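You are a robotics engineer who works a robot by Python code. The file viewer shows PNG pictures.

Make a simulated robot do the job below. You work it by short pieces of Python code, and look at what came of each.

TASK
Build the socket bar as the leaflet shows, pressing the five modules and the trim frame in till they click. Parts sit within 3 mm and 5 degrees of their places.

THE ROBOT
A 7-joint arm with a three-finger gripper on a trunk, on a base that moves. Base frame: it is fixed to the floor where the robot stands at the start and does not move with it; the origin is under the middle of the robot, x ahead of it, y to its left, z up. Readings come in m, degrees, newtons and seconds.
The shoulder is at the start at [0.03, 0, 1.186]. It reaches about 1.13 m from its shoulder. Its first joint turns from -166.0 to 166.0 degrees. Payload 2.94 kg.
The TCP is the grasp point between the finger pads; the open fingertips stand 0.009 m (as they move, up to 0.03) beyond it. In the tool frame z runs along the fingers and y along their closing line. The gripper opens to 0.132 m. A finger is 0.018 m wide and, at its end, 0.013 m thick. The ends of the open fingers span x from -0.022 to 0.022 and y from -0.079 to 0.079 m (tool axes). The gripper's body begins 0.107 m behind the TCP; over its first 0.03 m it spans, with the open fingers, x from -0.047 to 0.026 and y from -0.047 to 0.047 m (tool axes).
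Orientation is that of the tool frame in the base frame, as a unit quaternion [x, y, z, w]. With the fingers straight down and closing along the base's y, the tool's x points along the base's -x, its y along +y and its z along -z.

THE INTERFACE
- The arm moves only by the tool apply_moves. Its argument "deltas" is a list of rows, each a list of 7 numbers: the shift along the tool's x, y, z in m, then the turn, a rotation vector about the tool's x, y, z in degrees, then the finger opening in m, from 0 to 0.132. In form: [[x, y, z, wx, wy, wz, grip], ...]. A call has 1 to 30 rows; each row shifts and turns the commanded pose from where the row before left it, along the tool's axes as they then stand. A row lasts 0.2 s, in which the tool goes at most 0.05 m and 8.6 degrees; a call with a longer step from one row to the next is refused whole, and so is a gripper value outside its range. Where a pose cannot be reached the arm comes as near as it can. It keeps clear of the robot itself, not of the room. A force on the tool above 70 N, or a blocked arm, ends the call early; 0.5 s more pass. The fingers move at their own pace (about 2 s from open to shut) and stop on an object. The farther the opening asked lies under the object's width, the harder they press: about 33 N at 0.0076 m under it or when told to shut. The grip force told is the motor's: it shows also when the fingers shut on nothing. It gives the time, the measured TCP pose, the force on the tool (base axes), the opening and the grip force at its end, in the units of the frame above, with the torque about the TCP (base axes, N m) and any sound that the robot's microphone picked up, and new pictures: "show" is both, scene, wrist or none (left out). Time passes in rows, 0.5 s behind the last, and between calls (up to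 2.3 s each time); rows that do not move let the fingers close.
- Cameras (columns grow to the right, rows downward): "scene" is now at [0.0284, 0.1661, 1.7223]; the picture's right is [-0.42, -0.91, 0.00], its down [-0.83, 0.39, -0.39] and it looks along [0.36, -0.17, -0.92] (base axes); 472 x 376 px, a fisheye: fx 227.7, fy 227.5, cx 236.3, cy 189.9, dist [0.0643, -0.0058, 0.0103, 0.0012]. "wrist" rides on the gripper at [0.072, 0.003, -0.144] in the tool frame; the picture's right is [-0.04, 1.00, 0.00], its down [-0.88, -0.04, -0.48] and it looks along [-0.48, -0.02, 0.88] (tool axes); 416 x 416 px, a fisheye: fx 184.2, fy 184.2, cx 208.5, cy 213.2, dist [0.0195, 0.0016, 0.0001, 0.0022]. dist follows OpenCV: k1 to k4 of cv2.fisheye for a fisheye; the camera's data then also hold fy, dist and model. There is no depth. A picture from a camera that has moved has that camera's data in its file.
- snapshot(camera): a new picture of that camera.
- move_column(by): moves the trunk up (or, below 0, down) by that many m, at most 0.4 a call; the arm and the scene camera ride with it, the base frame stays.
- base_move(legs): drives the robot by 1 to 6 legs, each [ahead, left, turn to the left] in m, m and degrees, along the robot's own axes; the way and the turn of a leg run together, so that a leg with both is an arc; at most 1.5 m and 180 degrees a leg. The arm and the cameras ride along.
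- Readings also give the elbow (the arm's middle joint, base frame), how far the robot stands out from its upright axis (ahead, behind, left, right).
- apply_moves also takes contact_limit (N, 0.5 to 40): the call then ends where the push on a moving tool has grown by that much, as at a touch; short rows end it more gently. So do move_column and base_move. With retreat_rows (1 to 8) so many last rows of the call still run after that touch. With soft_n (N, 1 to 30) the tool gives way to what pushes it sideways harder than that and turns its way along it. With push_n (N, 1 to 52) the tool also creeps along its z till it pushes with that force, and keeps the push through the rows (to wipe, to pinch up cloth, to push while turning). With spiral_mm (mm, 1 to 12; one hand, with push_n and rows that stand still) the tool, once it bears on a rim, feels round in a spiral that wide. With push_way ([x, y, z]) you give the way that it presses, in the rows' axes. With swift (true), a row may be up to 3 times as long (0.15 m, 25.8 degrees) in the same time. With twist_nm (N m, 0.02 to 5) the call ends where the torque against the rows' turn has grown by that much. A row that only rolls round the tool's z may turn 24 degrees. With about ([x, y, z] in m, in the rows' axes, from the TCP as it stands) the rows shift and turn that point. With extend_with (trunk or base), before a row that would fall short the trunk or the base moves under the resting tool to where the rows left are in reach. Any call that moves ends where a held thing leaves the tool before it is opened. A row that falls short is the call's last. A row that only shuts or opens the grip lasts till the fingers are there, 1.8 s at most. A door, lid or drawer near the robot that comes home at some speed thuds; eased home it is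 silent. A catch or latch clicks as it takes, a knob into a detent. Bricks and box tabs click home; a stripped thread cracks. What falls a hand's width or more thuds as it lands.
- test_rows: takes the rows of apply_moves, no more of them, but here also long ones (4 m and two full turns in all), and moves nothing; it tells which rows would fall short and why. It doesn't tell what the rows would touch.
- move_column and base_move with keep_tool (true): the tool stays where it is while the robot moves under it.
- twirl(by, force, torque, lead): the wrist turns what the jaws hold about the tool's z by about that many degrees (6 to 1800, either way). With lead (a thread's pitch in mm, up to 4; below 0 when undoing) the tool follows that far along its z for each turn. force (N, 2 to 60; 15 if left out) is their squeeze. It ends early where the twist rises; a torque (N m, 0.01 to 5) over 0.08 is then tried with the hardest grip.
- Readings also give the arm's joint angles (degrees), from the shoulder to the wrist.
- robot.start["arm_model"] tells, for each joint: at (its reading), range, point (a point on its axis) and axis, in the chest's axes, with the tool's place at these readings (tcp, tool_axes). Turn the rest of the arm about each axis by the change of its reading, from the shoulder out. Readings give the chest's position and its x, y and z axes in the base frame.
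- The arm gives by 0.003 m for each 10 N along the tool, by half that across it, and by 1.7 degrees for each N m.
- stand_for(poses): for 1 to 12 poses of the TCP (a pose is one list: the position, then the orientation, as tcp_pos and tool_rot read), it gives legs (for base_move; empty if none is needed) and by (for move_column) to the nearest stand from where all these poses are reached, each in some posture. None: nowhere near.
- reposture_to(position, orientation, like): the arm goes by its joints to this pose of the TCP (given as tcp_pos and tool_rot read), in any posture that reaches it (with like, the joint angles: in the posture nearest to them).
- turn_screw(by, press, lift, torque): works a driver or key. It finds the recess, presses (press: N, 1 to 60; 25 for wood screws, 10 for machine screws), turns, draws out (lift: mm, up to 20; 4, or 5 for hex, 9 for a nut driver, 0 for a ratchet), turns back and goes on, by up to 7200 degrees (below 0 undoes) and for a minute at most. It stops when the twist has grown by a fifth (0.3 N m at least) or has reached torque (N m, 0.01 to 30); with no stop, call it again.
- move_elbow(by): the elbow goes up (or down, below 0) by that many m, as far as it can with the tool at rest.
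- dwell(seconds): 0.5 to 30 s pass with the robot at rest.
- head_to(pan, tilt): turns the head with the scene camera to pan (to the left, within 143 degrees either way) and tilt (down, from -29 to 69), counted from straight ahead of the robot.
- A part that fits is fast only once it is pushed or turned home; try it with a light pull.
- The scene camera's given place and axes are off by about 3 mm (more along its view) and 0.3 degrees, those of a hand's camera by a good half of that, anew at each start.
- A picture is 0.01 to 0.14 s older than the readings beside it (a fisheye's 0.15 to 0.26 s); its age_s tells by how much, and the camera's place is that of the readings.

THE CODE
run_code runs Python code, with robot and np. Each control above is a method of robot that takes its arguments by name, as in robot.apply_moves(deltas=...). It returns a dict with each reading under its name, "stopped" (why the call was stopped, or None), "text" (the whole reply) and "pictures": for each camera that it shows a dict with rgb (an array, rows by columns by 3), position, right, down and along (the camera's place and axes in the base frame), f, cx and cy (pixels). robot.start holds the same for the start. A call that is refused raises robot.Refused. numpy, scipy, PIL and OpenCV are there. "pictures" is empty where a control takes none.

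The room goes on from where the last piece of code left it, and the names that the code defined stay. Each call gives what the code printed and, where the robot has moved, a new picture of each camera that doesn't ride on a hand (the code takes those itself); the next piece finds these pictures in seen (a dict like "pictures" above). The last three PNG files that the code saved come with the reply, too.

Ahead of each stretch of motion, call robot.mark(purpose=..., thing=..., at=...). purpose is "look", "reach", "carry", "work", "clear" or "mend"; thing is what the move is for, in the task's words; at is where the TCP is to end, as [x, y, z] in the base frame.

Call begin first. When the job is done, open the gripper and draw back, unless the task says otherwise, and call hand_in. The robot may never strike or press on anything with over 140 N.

Request:
begin()

```text
The code runs in /workdir/runs/start0.
time: 0.0
tcp_pos: [0.4558, -0.0836, 1.1133]
tool_rot: [0.0, 1.0, -0.001, -0.001]
wrist_force: [-0.7, -0.3, -0.5]
moment: [-0.01, -0.01, 0.02]
grip_width: 0.132
grip_force: 0.1
joint angles: [11.3, -5.3, 21.8, 112.4, 0.0, 51.0, -11.3]
elbow: [0.1099, -0.0134, 1.6107]
trunk travel left (down, up): [-0.25, 0.29]
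robot x, y, heading: [-0.0009, 0.0016, 0.1]
stands out: [0.514, 0.27, 0.274, 0.27]
chest position: [0.0031, 0.0016, 1.1854]
chest axes: [[1.0, 0.0, -0.0031], [0.0, 1.0, -0.0004], [0.0031, 0.0004, 1.0]]
head pan, tilt: [-24.9, 66.7]
at 0 s; pictures: scene
```

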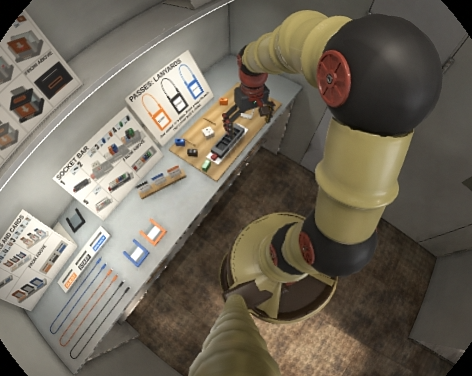

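```python
from PIL import Image
import cv2, json
print(robot.start.keys())
for k,v in robot.start.items():
    if k not in('pictures','text'): print(k,v)
s=robot.snapshot(camera='scene'); w=robot.snapshot(camera='wrist')
print(s.keys()); print(s['text'])
def P(r,c): return r['pictures'][c]
S0=P(s,'scene');W0=P(w,'wrist')
print({k:v for k,v in S0.items() if k!='rgb'});print({k:v for k,v in W0.items() if k!='rgb'})
def save(p,name,sc=3,box=None):
    im=Image.fromarray(p['rgb'] if isinstance(p,dict) else p)
    if box: im=im.crop(box)
    im=im.resize((int(im.width*sc),int(im.height*sc)),Image.BICUBIC); im.save(name)
save(S0,'s0.png',3); save(W0,'w0.png',3)
```

```text
dict_keys(['stopped', 'text', 'time', 'tcp_pos', 'tool_rot', 'wrist_force', 'moment', 'grip_width', 'grip_force', 'joint angles', 'elbow', 'trunk travel left (down, up)', 'robot x, y, heading', 'stands out', 'chest position', 'chest axes', 'head pan, tilt', 'pictures', 'arm_model'])
stopped None
time 0.0
tcp_pos [0.4558, -0.0836, 1.1133]
tool_rot [0.0, 1.0, -0.001, -0.001]
wrist_force [-0.7, -0.3, -0.5]
moment [-0.01, -0.01, 0.02]
grip_width 0.132
grip_force 0.1
joint angles [11.3, -5.3, 21.8, 112.4, 0.0, 51.0, -11.3]
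elbow [0.1099, -0.0134, 1.6107]
trunk travel left (down, up) [-0.25, 0.29]
robot x, y, heading [-0.0009, 0.0016, 0.1]
stands out [0.514, 0.27, 0.274, 0.27]
chest position [0.0031, 0.0016, 1.1854]
chest axes [[1.0, 0.0, -0.0031], [0.0, 1.0, -0.0004], [0.0031, 0.0004, 1.0]]
head pan, tilt [-24.9, 66.7]
arm_model {'at': [11.27, -5.29, 21.77, 112.45, 0.03, 50.96, -11.29], 'range': [[-164.0, 164.0], [-84.0, 118.0], [-26.0, 95.0], [2.0, 147.0], [-164.0, 164.0], [-115.0, 115.0], [-172.0, 172.0]], 'point': [[0.0269, -0.0004, -0.1768], [0.0264, -0.0005, 0.0012], [0.0055, 0.0034, 0.2237], [0.1062, -0.0169, 0.4267], [0.2327, -0.042, 0.3764], [0.4474, -0.0846, 0.2006], [0.4478, -0.0846, 0.1306]], 'axis': [[0.0031, 0.0004, -1.0], [0.1954, 0.9807, 0.001], [0.1954, 0.9807, 0.001], [0.1954, 0.9807, 0.001], [0.7648, -0.1517, -0.6261], [0.1957, 0.9807, 0.0014], [0.005, 0.0004, -1.0]], 'slides': [False, False, False, False, False, False, False], 'tcp': [0.4488, -0.0845, -0.0674], 'tool_axes': [[-1.0, -0.0001, -0.005], [-0.0001, 1.0, 0.0004], [0.005, 0.0004, -1.0]]}
dict_keys(['stopped', 'text', 'taken', 'pictures'])
taken
{'position': array([0.0284, 0.1661, 1.7223]), 'right': array([-0.421 , -0.9071,  0.0017]), 'down': array([-0.8343,  0.3865, -0.3931]), 'along': array([ 0.3559, -0.1669, -0.9195]), 'f': 227.7, 'cx': 236.3, 'cy': 189.9, 'fy': 227.5, 'dist': array([ 0.0643, -0.0058,  0.0103,  0.0012]), 'model': 'fisheye', 'age_s': 0.226}
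{'position': array([ 0.3826, -0.08  ,  1.2574]), 'right': array([ 0.0428,  0.9991, -0.002 ]), 'down': array([ 0.8792, -0.0367,  0.4749]), 'along': array([ 0.4745, -0.0221, -0.88  ]), 'f': 184.2, 'cx': 208.5, 'cy': 213.2, 'fy': 184.2, 'dist': array([0.0195, 0.0016, 0.0001, 0.0022]), 'model': 'fisheye', 'age_s': 0.187}
at 0 s; pictures: s0.png, w0.png
```

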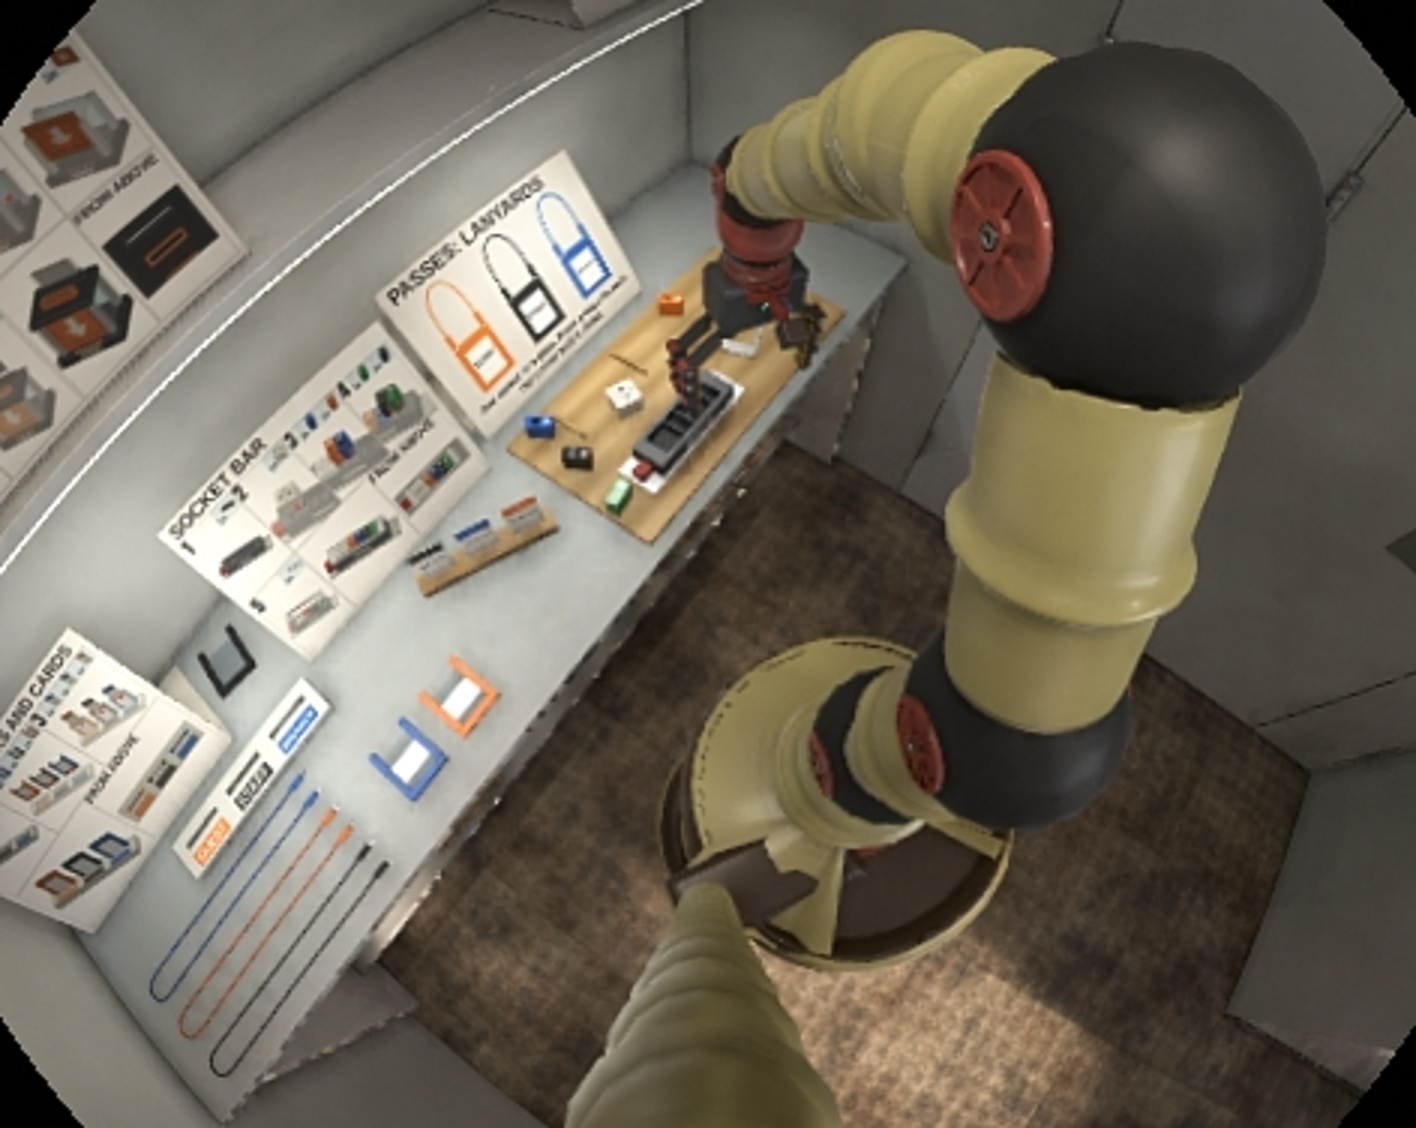

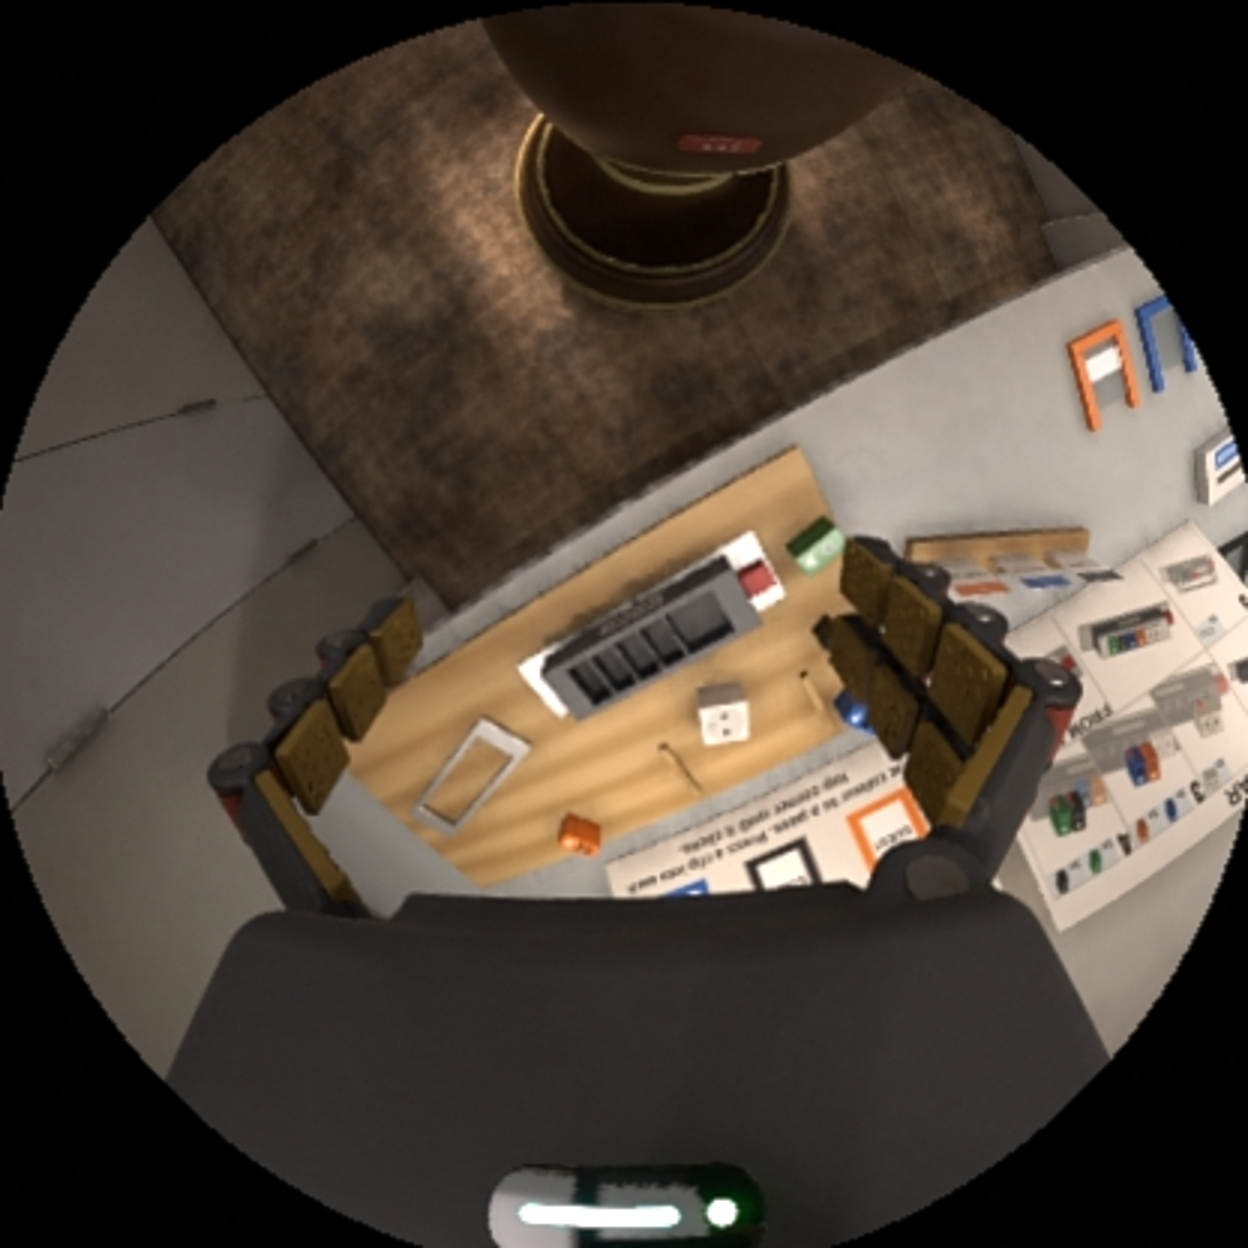

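```python
from scipy.spatial.transform import Rotation as Rot
def ray(p,u,v):
    K=np.array([[p['f'],0,p['cx']],[0,p['fy'],p['cy']],[0,0,1.]])
    x=(u-p['cx'])/p['f']; y=(v-p['cy'])/p['fy']; rd=np.hypot(x,y)
    k=p['dist']; th=rd
    for i in range(20):
        t2=th*th; f=th*(1+k[0]*t2+k[1]*t2**2+k[2]*t2**3+k[3]*t2**4)-rd
        df=1+3*k[0]*t2+5*k[1]*t2**2+7*k[2]*t2**3+9*k[3]*t2**4
        th=th-f/df
    s=np.sin(th)/max(rd,1e-9)
    d=p['right']*x*s+p['down']*y*s+p['along']*np.cos(th)
    return d/np.linalg.norm(d)
def proj(p,X):
    X=np.asarray(X,float); d=X-p['position']
    x=d@p['right'];y=d@p['down'];z=d@p['along']
    r=np.hypot(x,y); th=np.arctan2(r,z);k=p['dist'];t2=th*th
    rd=th*(1+k[0]*t2+k[1]*t2**2+k[2]*t2**3+k[3]*t2**4)
    s=rd/np.maximum(r,1e-12)
    return np.stack([p['cx']+p['f']*x*s,p['cy']+p['fy']*y*s],-1)
def onz(p,u,v,z):
    d=ray(p,u,v); return p['position']+d*(z-p['position'][2])/d[2]
def tri(obs):
    A=np.zeros((3,3));b=np.zeros(3)
    for p,u,v in obs:
        d=ray(p,u,v);M=np.eye(3)-np.outer(d,d);A+=M;b+=M@p['position']
    X=np.linalg.solve(A,b)
    return X,[np.round(proj(p,X)-[u,v],2) for p,u,v in obs]
def px(u,v,sc,box=(0,0)): return ((u+.5)/sc-.5+box[0],(v+.5)/sc-.5+box[1])
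for n,a,b in [('board c',(650,542),(797,446)),('socket',(623,392),(724,721)),('orange',(671,301),(579,838)),('red',(642,467),(758,577)),('green',(618,492),(822,551)),('orange pass',(466,735),(1121,322))]:
    print(n,tri([(S0,*px(*a,3)),(W0,*px(*b,3))]))
save(S0,'a.png',9,(50,100,170,225)); save(W0,'b.png',9,(325,165,416,315)); save(W0,'c.png',7,(125,155,300,300))
```

```text
board c (array([0.45253281, 0.05878477, 0.81578739]), [array([1.21, 0.74]), array([1.56, 2.05])])
socket (array([7.11220848e-01, 3.91509373e-04, 8.34188953e-01]), [array([0.56, 1.32]), array([0.22, 2.4 ])])
orange (array([ 0.91206875, -0.16471904,  0.79566977]), [array([-0.15,  0.62]), array([-0.48,  0.8 ])])
red (array([0.56041716, 0.02455882, 0.83956557]), [array([1.23, 1.19]), array([1.39, 2.81])])
green (array([0.53374673, 0.07513209, 0.84608362]), [array([0.9, 0.9]), array([0.98, 2.09])])
orange pass (array([0.29430728, 0.40608402, 0.81394378]), [array([0.79, 0.61]), array([0.72, 1.24])])
at 0 s; pictures: a.png, b.png, c.png
```

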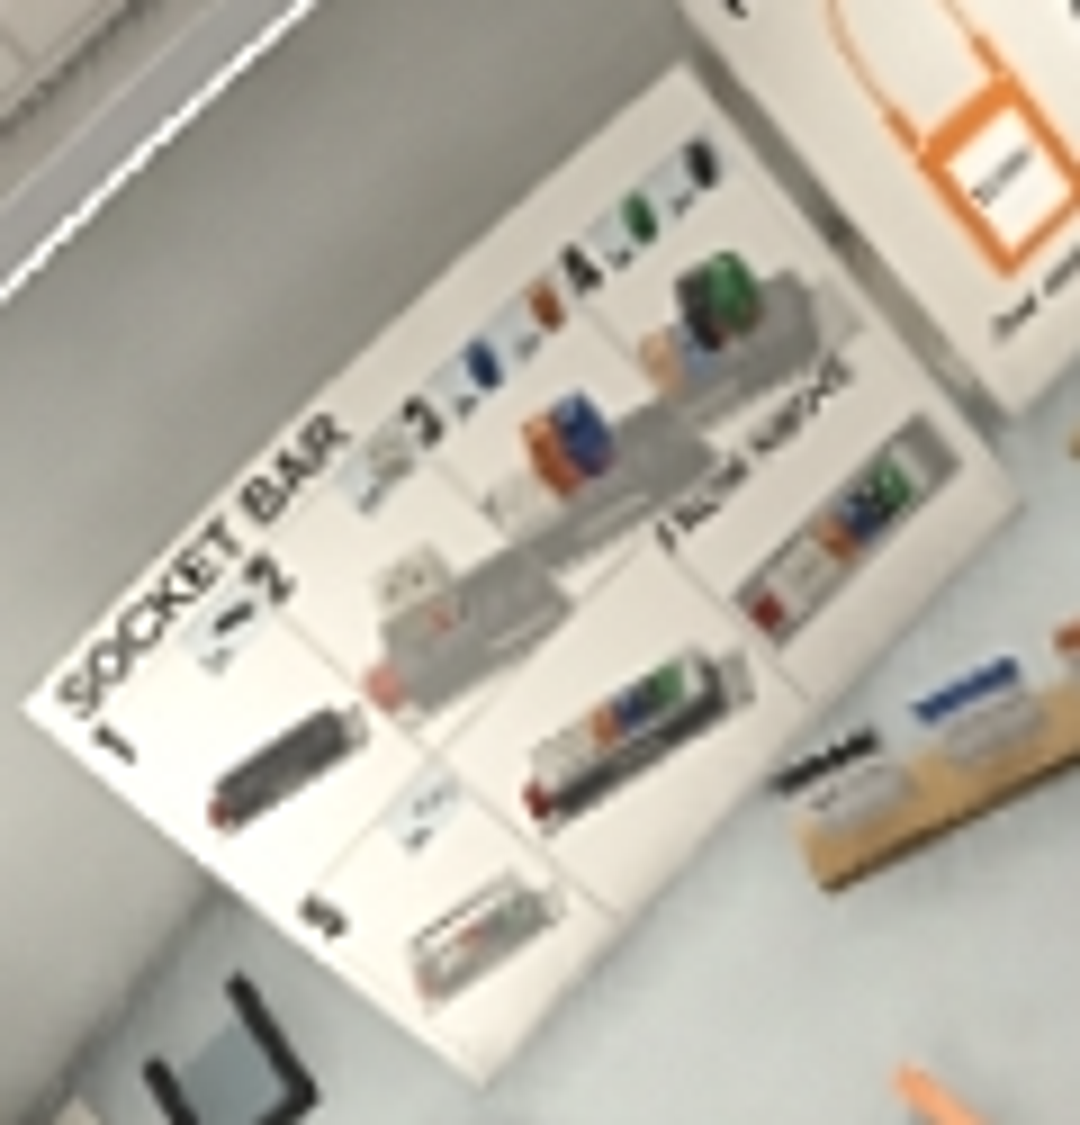

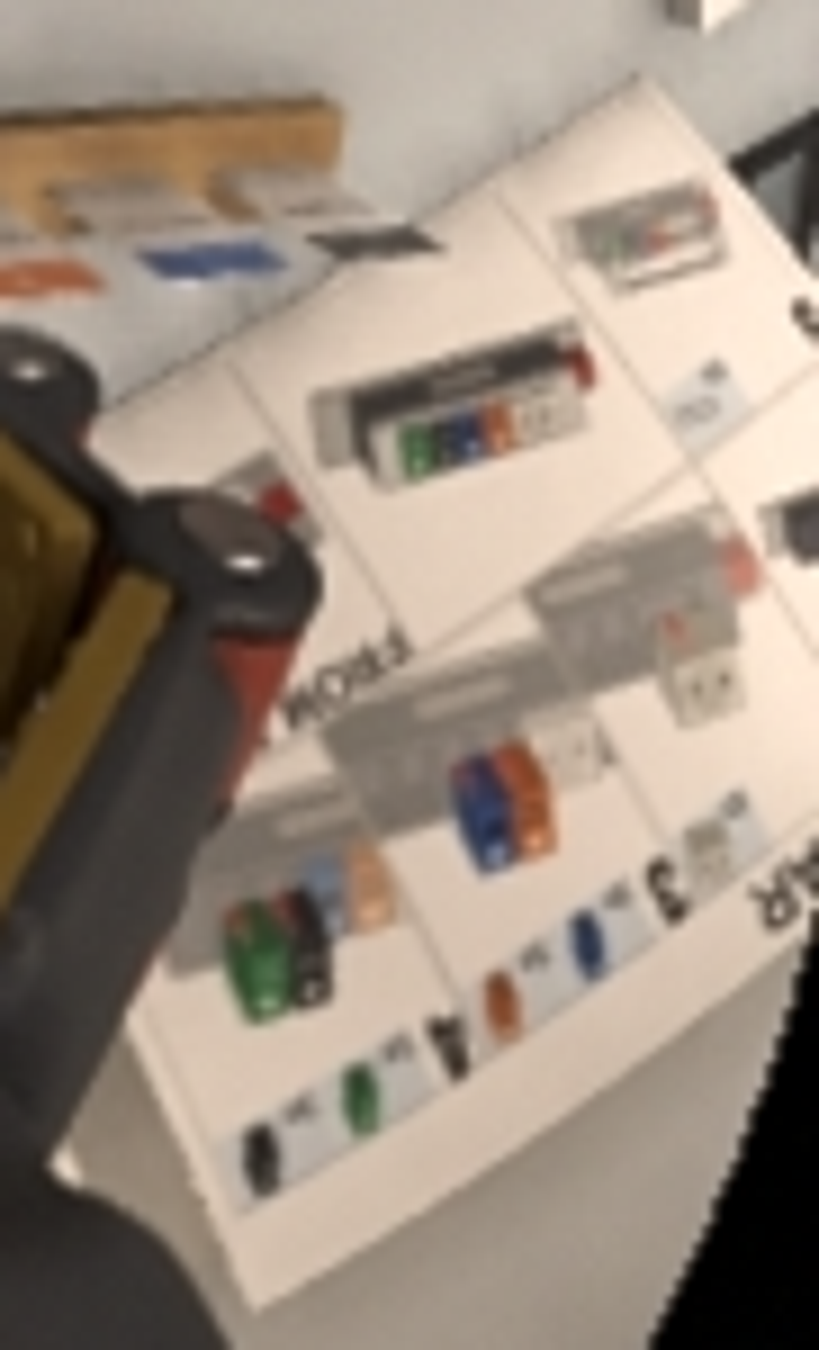

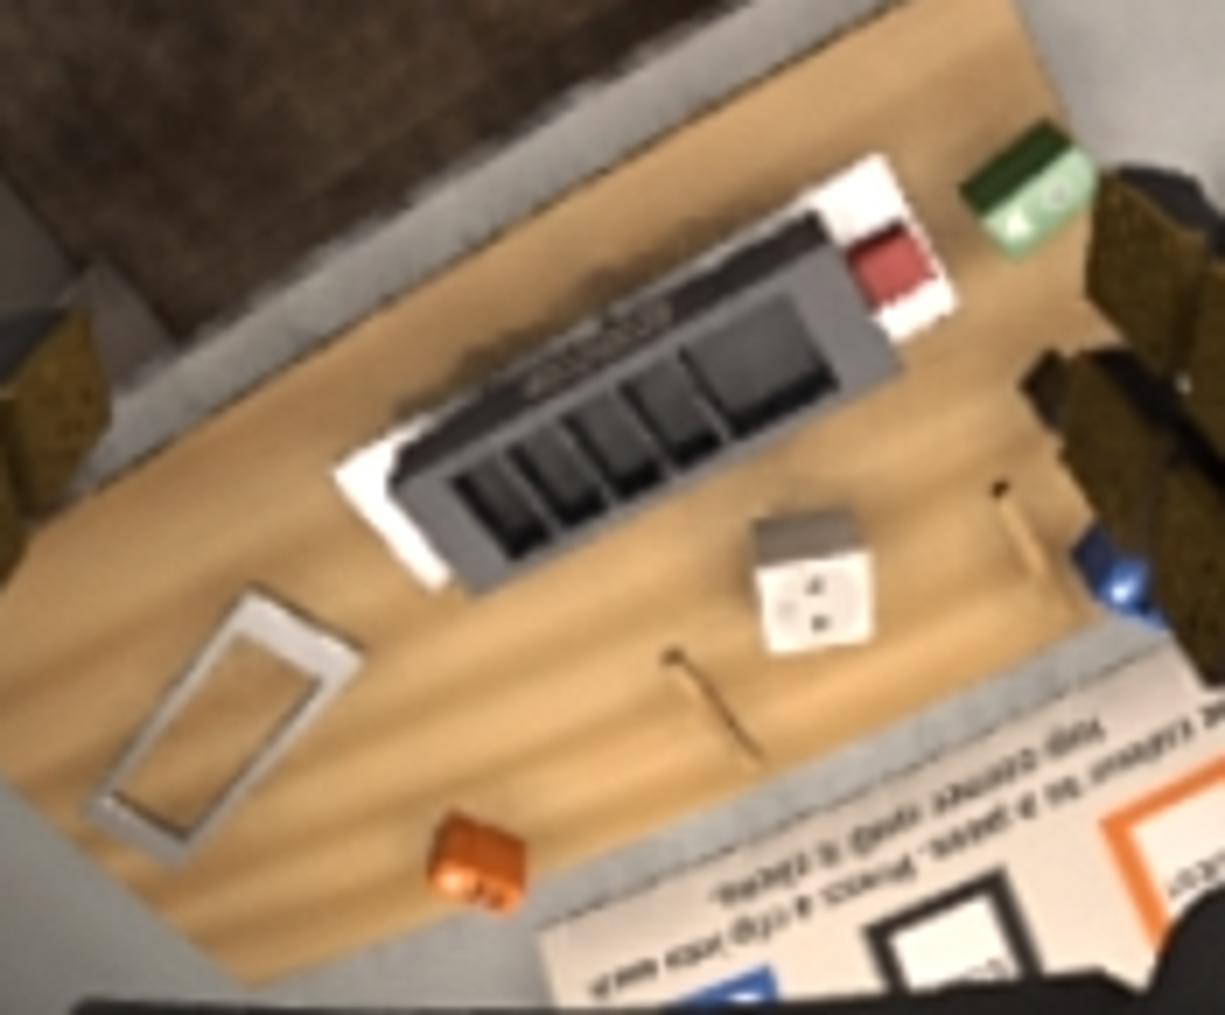

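```python
BL,e=tri([(S0,*px(484,1086,9,(50,100))),(W0,*px(642,73,9,(325,165)))]);print(BL,e)
TR,e=tri([(S0,*px(682,60,9,(50,100))),(W0,*px(256,1310,9,(325,165)))]);print(TR,e)
def planeimg(p,O,ex,ey,wd,ht,res):
    nx=int(wd/res);ny=int(ht/res)
    gx,gy=np.meshgrid((np.arange(nx)+.5)*res,(np.arange(ny)+.5)*res)
    X=np.asarray(O)+gx[...,None]*np.asarray(ex)+gy[...,None]*np.asarray(ey)
    uv=proj(p,X).astype(np.float32)
    return cv2.remap(p['rgb'],uv[...,0],uv[...,1],cv2.INTER_CUBIC)
def top(p,cx,cy,z,hw,res=0.0005,grid=0.02,hh=None):
    hh=hh or hw
    im=planeimg(p,[cx+hh,cy+hw,z],[0,-1,0],[-1,0,0],2*hw,2*hh,res).copy()
    if grid:
        for x in np.arange(np.ceil((cx-hh)/grid)*grid,cx+hh,grid):
            v=int((cx+hh-x)/res); cv2.line(im,(0,v),(10,v),(255,255,0),1); cv2.putText(im,'%.2f'%x,(12,v+4),0,0.4,(255,255,0),1)
            for y in np.arange(np.ceil((cy-hw)/grid)*grid,cy+hw,grid):
                u=int((cy+hw-y)/res); cv2.circle(im,(u,v),1,(0,255,255),-1)
        for y in np.arange(np.ceil((cy-hw)/grid)*grid,cy+hw,grid):
            u=int((cy+hw-y)/res); cv2.line(im,(u,0),(u,10),(255,255,0),1); cv2.putText(im,'%.2f'%y,(u-15,22),0,0.4,(255,255,0),1)
    return im
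Image.fromarray(top(S0,0.65,0.05,0.82,0.5,0.0008,0.05,0.4)).save('a.png')
Image.fromarray(top(W0,0.65,0.05,0.82,0.5,0.0008,0.05,0.4)).save('b.png')
```

```text
[0.49552246 0.61175088 0.80105171] [array([1.03, 1.33]), array([0.62, 2.  ])]
[0.82403603 0.31208145 1.06334816] [array([0.02, 1.26]), array([-0.44,  1.78])]
at 0 s; pictures: a.png, b.png
```

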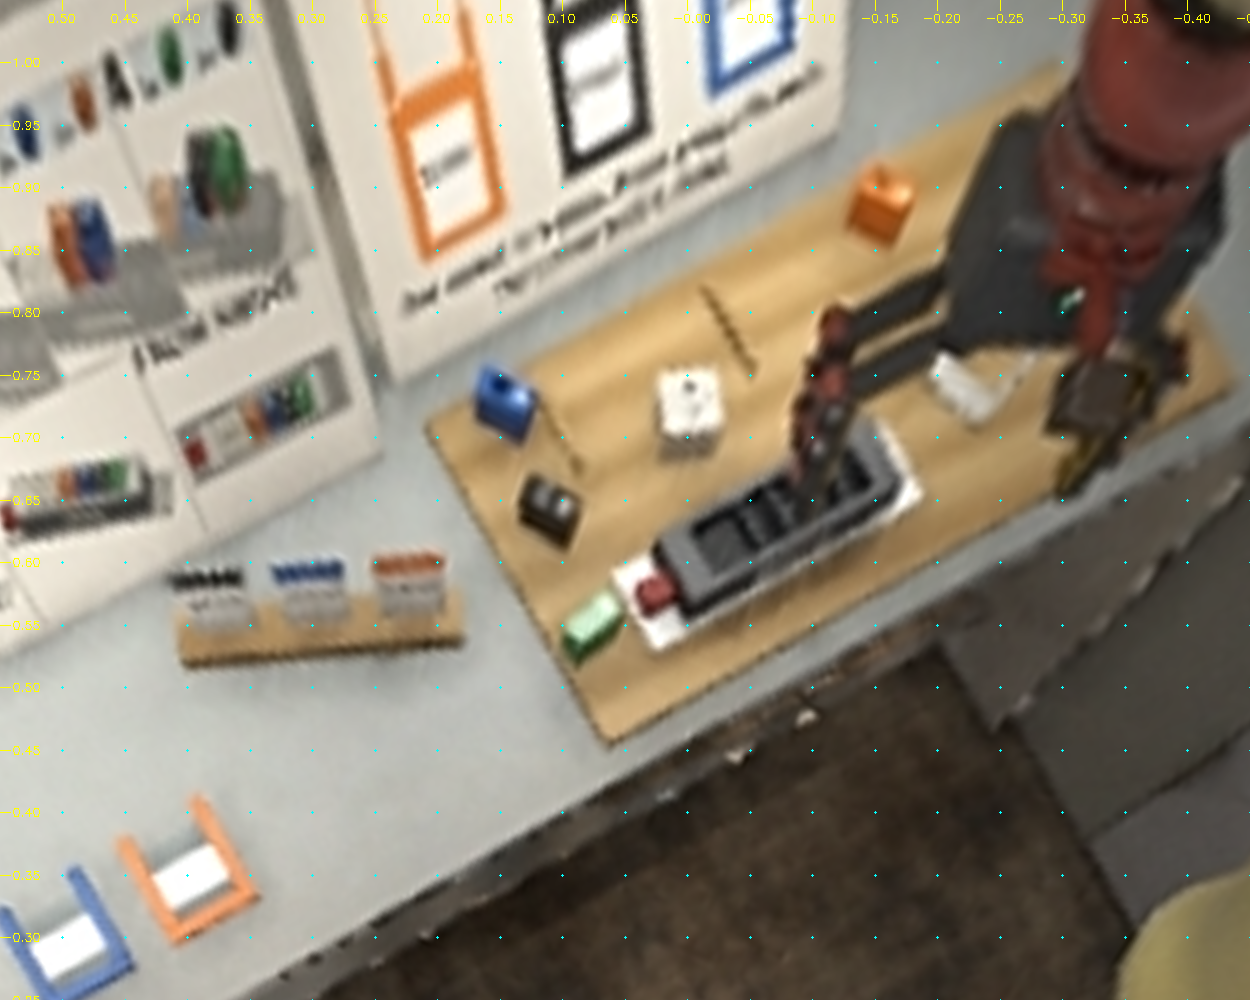

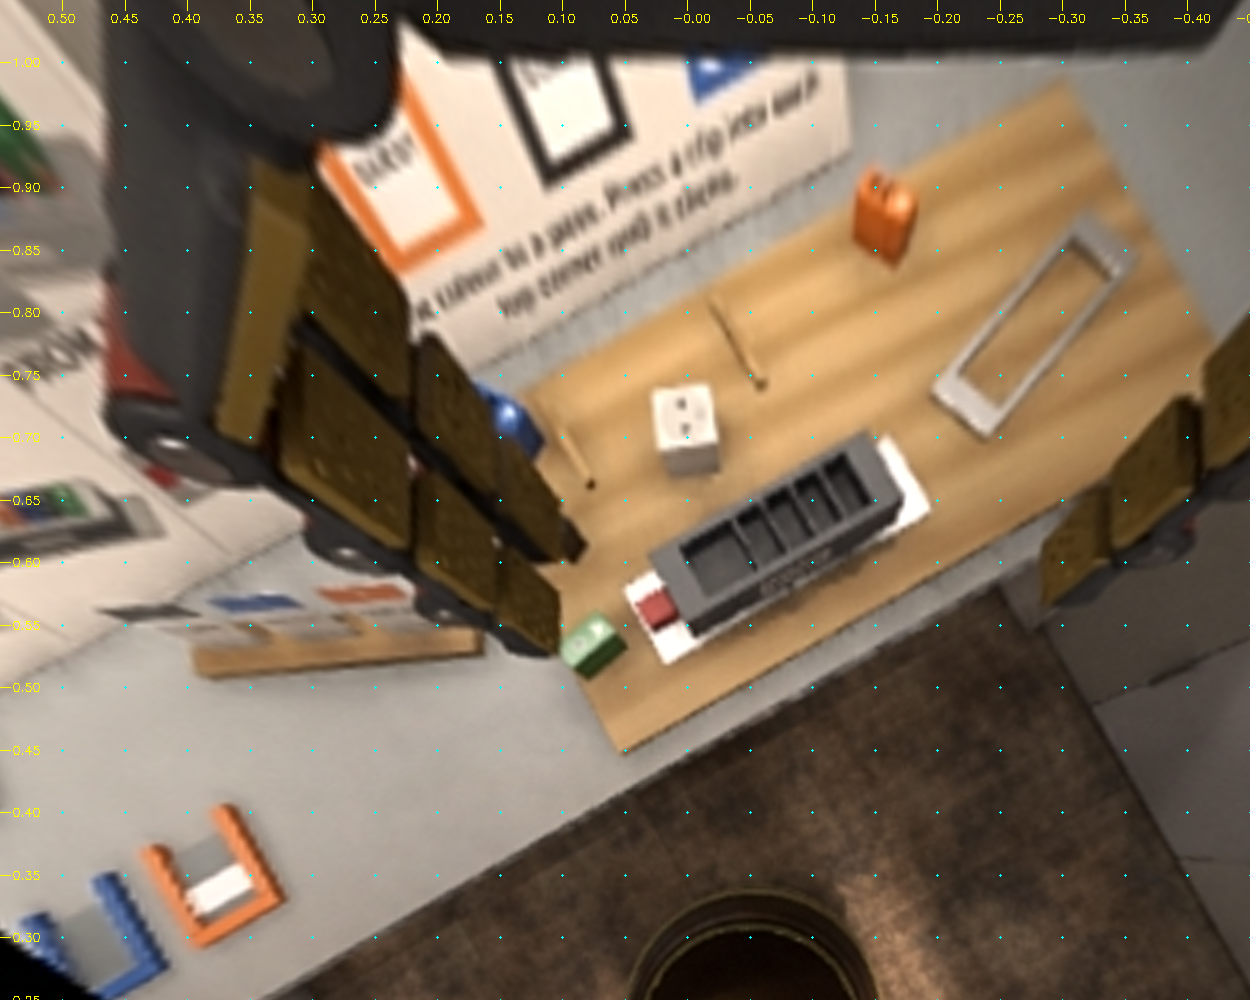

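```python
a=np.radians(28.5); N=np.array([np.cos(a),np.sin(a),0]); U=np.array([np.sin(a),-np.cos(a),0]); Z=np.array([0,0,1.])
def B(X): X=np.asarray(X); return np.round([X@N,X@U,X[2]],4)
def Wp(n,u,z): return N*n+U*u+Z*z
print(B(BL),B(TR))
for uv in [(5,568),(250,335),(450,150),(690,8),(247,253),(686,20),(688,160),(200,183),(490,10),(585,25)]:
    print(uv,[B(onz(S0,*px(*uv,3),z)) for z in (0.8,1.1,1.2,1.3,1.4)])
print(robot.test_rows.__doc__)
```

```text
[ 0.7274 -0.3012  0.8011] [0.8731 0.1189 1.0633]
(5, 568) [array([ 1.5136, -0.6819,  0.8   ]), array([ 1.0552, -0.5031,  1.1   ]), array([ 0.9024, -0.4436,  1.2   ]), array([ 0.7496, -0.384 ,  1.3   ]), array([ 0.5967, -0.3244,  1.4   ])]
(250, 335) [array([1.4384, 0.0406, 0.8   ]), array([ 1.0044, -0.0157,  1.1   ]), array([ 0.8598, -0.0345,  1.2   ]), array([ 0.7151, -0.0532,  1.3   ]), array([ 0.5704, -0.072 ,  1.4   ])]
(450, 150) [array([1.5298, 0.7109, 0.8   ]), array([1.0661, 0.4366, 1.1   ]), array([0.9115, 0.3451, 1.2   ]), array([0.7569, 0.2537, 1.3   ]), array([0.6024, 0.1623, 1.4   ])]
(690, 8) [array([1.5528, 1.7142, 0.8   ]), array([1.0816, 1.1135, 1.1   ]), array([0.9245, 0.9133, 1.2   ]), array([0.7675, 0.7131, 1.3   ]), array([0.6104, 0.5129, 1.4   ])]
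(247, 253) [array([1.7133, 0.1882, 0.8   ]), array([1.1899, 0.0839, 1.1   ]), array([1.0155, 0.0491, 1.2   ]), array([0.841 , 0.0144, 1.3   ]), array([ 0.6665, -0.0204,  1.4   ])]
(686, 20) [array([1.4996, 1.6252, 0.8   ]), array([1.0457, 1.0535, 1.1   ]), array([0.8944, 0.863 , 1.2   ]), array([0.7431, 0.6724, 1.3   ]), array([0.5918, 0.4818, 1.4   ])]
(688, 160) [array([0.9863, 0.974 , 0.8   ]), array([0.6993, 0.6141, 1.1   ]), array([0.6037, 0.4941, 1.2   ]), array([0.5081, 0.3742, 1.3   ]), array([0.4124, 0.2542, 1.4   ])]
(200, 183) [array([2.2146, 0.2828, 0.8   ]), array([1.5281, 0.1478, 1.1   ]), array([1.2993, 0.1027, 1.2   ]), array([1.0705, 0.0577, 1.3   ]), array([0.8417, 0.0127, 1.4   ])]
(490, 10) [array([2.1595, 1.3942, 0.8   ]), array([1.4909, 0.8976, 1.1   ]), array([1.2681, 0.7321, 1.2   ]), array([1.0453, 0.5666, 1.3   ]), array([0.8224, 0.401 , 1.4   ])]
(585, 25) [array([1.7461, 1.4317, 0.8   ]), array([1.212 , 0.9229, 1.1   ]), array([1.034 , 0.7533, 1.2   ]), array([0.856 , 0.5837, 1.3   ]), array([0.678 , 0.4142, 1.4   ])]
None
at 0 s; pictures: none, as the robot has not moved
```

```python
from scipy.spatial.transform import Slerp
st={'p':np.array(robot.start['tcp_pos'],float),'R':Rot.from_quat(robot.start['tool_rot']),'g':0.132}
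last=robot.start
def Rdown(yaw,tilt=0):
    # yaw: heading (deg, base) of the tool's -x ; tilt: fingers swing toward that heading
    return Rot.from_euler('z',yaw,degrees=True)*Rot.from_euler('y',-tilt,degrees=True)*Rot.from_quat([0,1,0,0])
def plan(wps,vmax=0.04,wmax=7.0,blend=0.04,ease=True,p0=None,R0=None,g0=None):
    # wps: list of (pos,R,grip)
    P_=[st['p'] if p0 is None else p0]+[np.asarray(w[0],float) for w in wps]
    R_=[st['R'] if R0 is None else R0]+[w[1] for w in wps]; G_=[st['g'] if g0 is None else g0]+[w[2] for w in wps]
    L=[max(np.linalg.norm(P_[i+1]-P_[i])/vmax,np.degrees((R_[i].inv()*R_[i+1]).magnitude())/wmax,1e-3) for i in range(len(wps))]
    T=np.concatenate([[0],np.cumsum(L)])
    sl=Slerp(T,Rot.concatenate(R_))
    def lin(t): return np.array([np.interp(t,T,[p[k] for p in P_]) for k in range(3)])
    def pos(t):
        for i in range(1,len(T)-1):
            da=np.linalg.norm(P_[i]-P_[i-1]); db=np.linalg.norm(P_[i+1]-P_[i])
            ta=L[i-1]*min(0.5,blend/max(da,1e-6)); tb=L[i]*min(0.5,blend/max(db,1e-6))
            if T[i]-ta<t<T[i]+tb:
                s=(t-T[i]+ta)/(ta+tb); return (1-s)**2*lin(T[i]-ta)+2*s*(1-s)*P_[i]+s*s*lin(T[i]+tb)
        return lin(t)
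    n=int(np.ceil(T[-1]))+(2 if ease and T[-1]>1.5 else 0)
    while True:
        wt=np.ones(n)
        if ease and n>=5: wt[0]=wt[-1]=0.35; wt[1]=wt[-2]=0.75
        elif ease and n>=3: wt[0]=wt[-1]=0.55
        ts=np.minimum(np.cumsum(wt)/wt.sum()*T[-1],T[-1])
        rows=[];pp=P_[0];RR=R_[0]
        for t in ts:
            q=pos(t);Rq=sl(t)
            rows.append(list(RR.inv().apply(q-pp))+list(np.degrees((RR.inv()*Rq).as_rotvec()))+[float(np.interp(t,T,G_))])
            pp=q;RR=Rq
        A=np.array(rows)
        if np.linalg.norm(A[:,:3],axis=1).max()<0.049 and np.linalg.norm(A[:,3:6],axis=1).max()<8.5: break
        n+=1
    return [[float(x) for x in r] for r in rows]
def rep(r):
    global last
    last=r
    print({k:r[k] for k in r if k in('stopped','time','tcp_pos','tool_rot','wrist_force','moment','grip_width','grip_force','joint angles') or 'sound' in k or 'mean' in k or 'heard' in k})
    known=('time','tcp_pos','tool_rot','wrist_force','moment','grip_width','grip_force','joint angles','elbow','trunk travel','robot x','stands out','chest','head pan')
    for l in r['text'].split('\n'):
        if not l.startswith(known): print('  >',l)
def run(rows,show='wrist',**kw):
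    r=robot.apply_moves(deltas=rows,show=show,**kw) if show else robot.apply_moves(deltas=rows,**kw)
    for x in rows:
        st['p']=st['p']+st['R'].apply(x[:3]); st['R']=st['R']*Rot.from_rotvec(np.radians(x[3:6])); st['g']=x[6]
    rep(r)
    print('  err mm',np.round((np.array(r['tcp_pos'])-st['p'])*1000,1),'deg',np.round(np.degrees((Rot.from_quat(r['tool_rot'])*st['R'].inv()).as_rotvec()),2))
    if r['stopped']: sync()
    return r
def sync():
    st['p']=np.array(last['tcp_pos'],float); st['R']=Rot.from_quat(last['tool_rot'])
def go(wps,show='wrist',pk={},**kw):
    rows=plan(wps,**pk)
    assert len(rows)<=30,len(rows)
    return run(rows,show,**kw)
def wr(): return robot.snapshot(camera='wrist')['pictures']['wrist']
def sc(): return robot.snapshot(camera='scene')['pictures']['scene']
tgt=Wp(0.735,-0.08,0.98); Rt=Rdown(28.5,33)
rows=plan([(tgt,Rt,0.132)]); print(len(rows),tgt)
t=robot.test_rows(deltas=rows);print(t['text'])
```

```text
16 [0.60775788 0.42101706 0.98      ]
every row is in reach
at 0 s; pictures: scene
```

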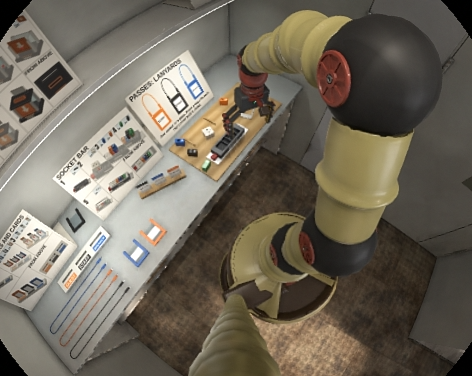

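```python
robot.mark(purpose='look',thing='leaflet',at=[float(x) for x in tgt])
r=go([(tgt,Rt,0.132)],show=None)
W1=wr(); S1=sc()
save(W1,'a.png',3)
```

```text
{'stopped': None, 'time': 4.5, 'tcp_pos': [0.6059, 0.422, 0.9836], 'tool_rot': [-0.235, 0.93, 0.07, 0.275], 'wrist_force': [-0.6, -0.1, 1.6], 'moment': [0.0, 0.02, 0.03], 'grip_width': 0.132, 'grip_force': 0.1, 'joint angles': [-38.1, 13.5, 42.0, 83.5, -32.9, 9.6, 40.9]}
  > joints allow a turn about the tool's z of: [150.0, -250.0]
  err mm [-1.9  1.   3.6] deg [ 0.03  0.06 -0.12]
at 5 s; pictures: scene, a.png
```

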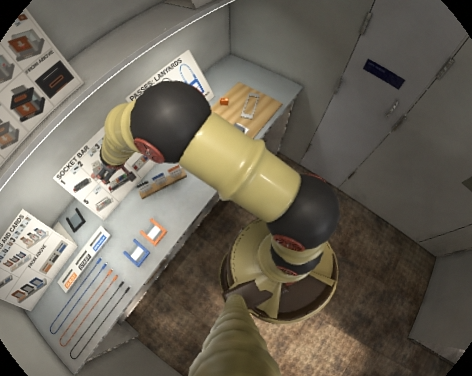

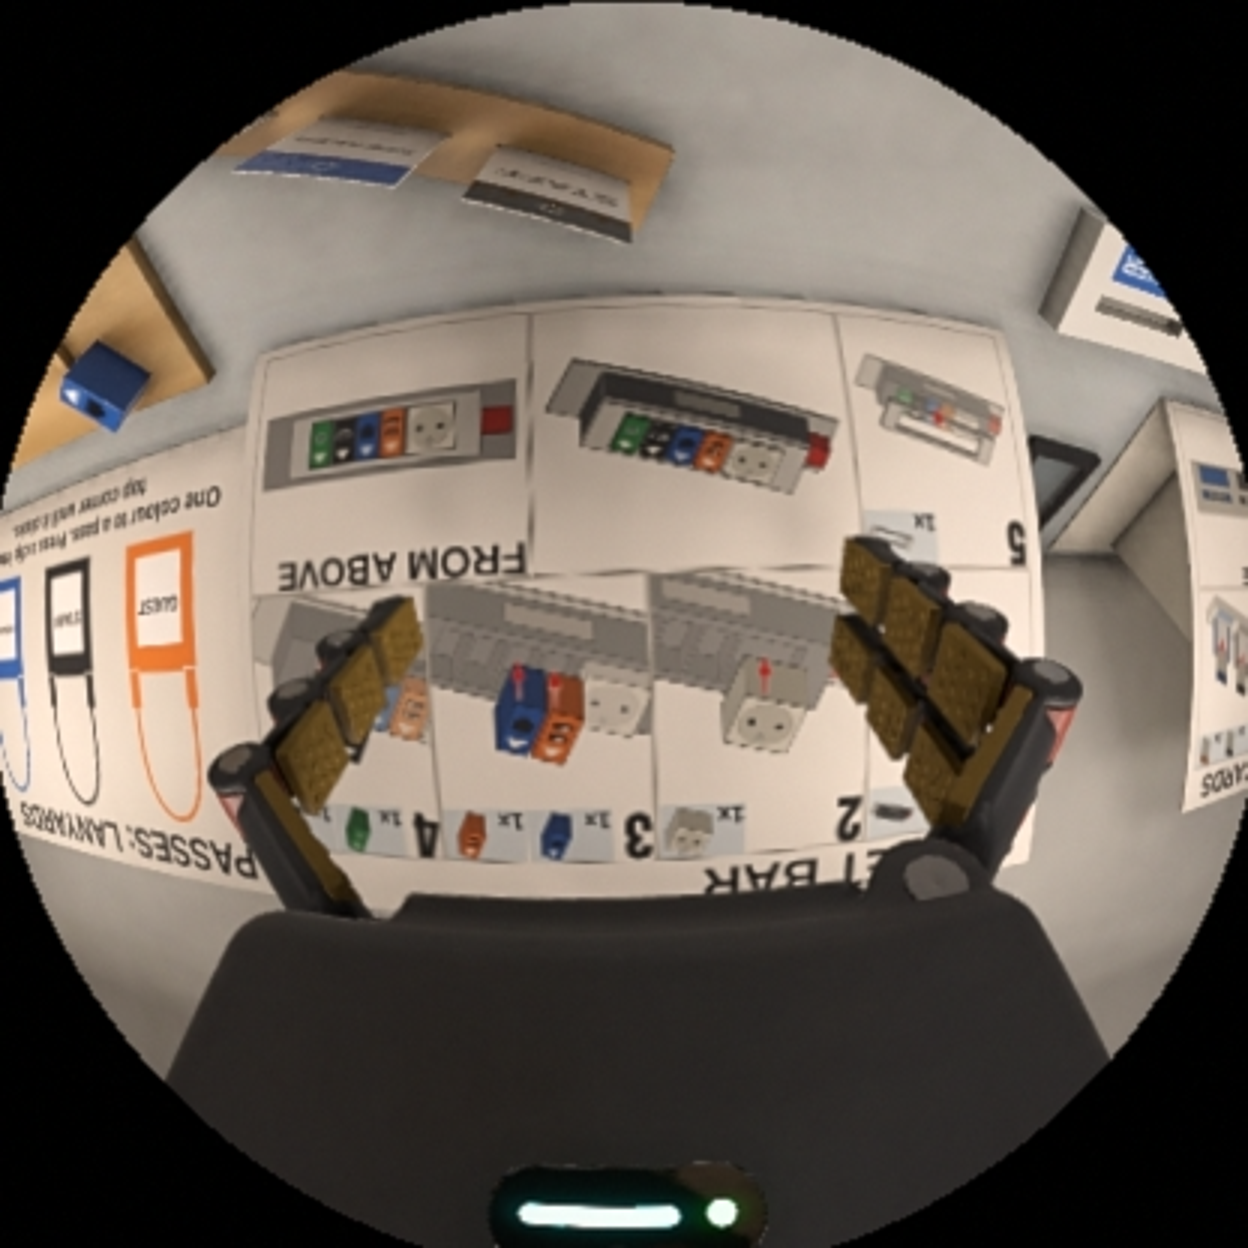

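```python
def saver(p,name,s,box):
    im=Image.fromarray(p['rgb']).crop(box).rotate(180); im.resize((int(im.width*s),int(im.height*s)),Image.LANCZOS).save(name)
W1s=[wr() for i in range(6)]
W1a=dict(W1); W1a['rgb']=np.mean([w['rgb'] for w in W1s],0).round().astype(np.uint8)
saver(W1a,'a.png',14,(82,115,182,175)); saver(W1a,'b.png',9,(178,105,345,190)); saver(W1a,'c.png',8,(105,190,295,292))
```

```text
at 5 s; pictures: a.png, b.png, c.png
```

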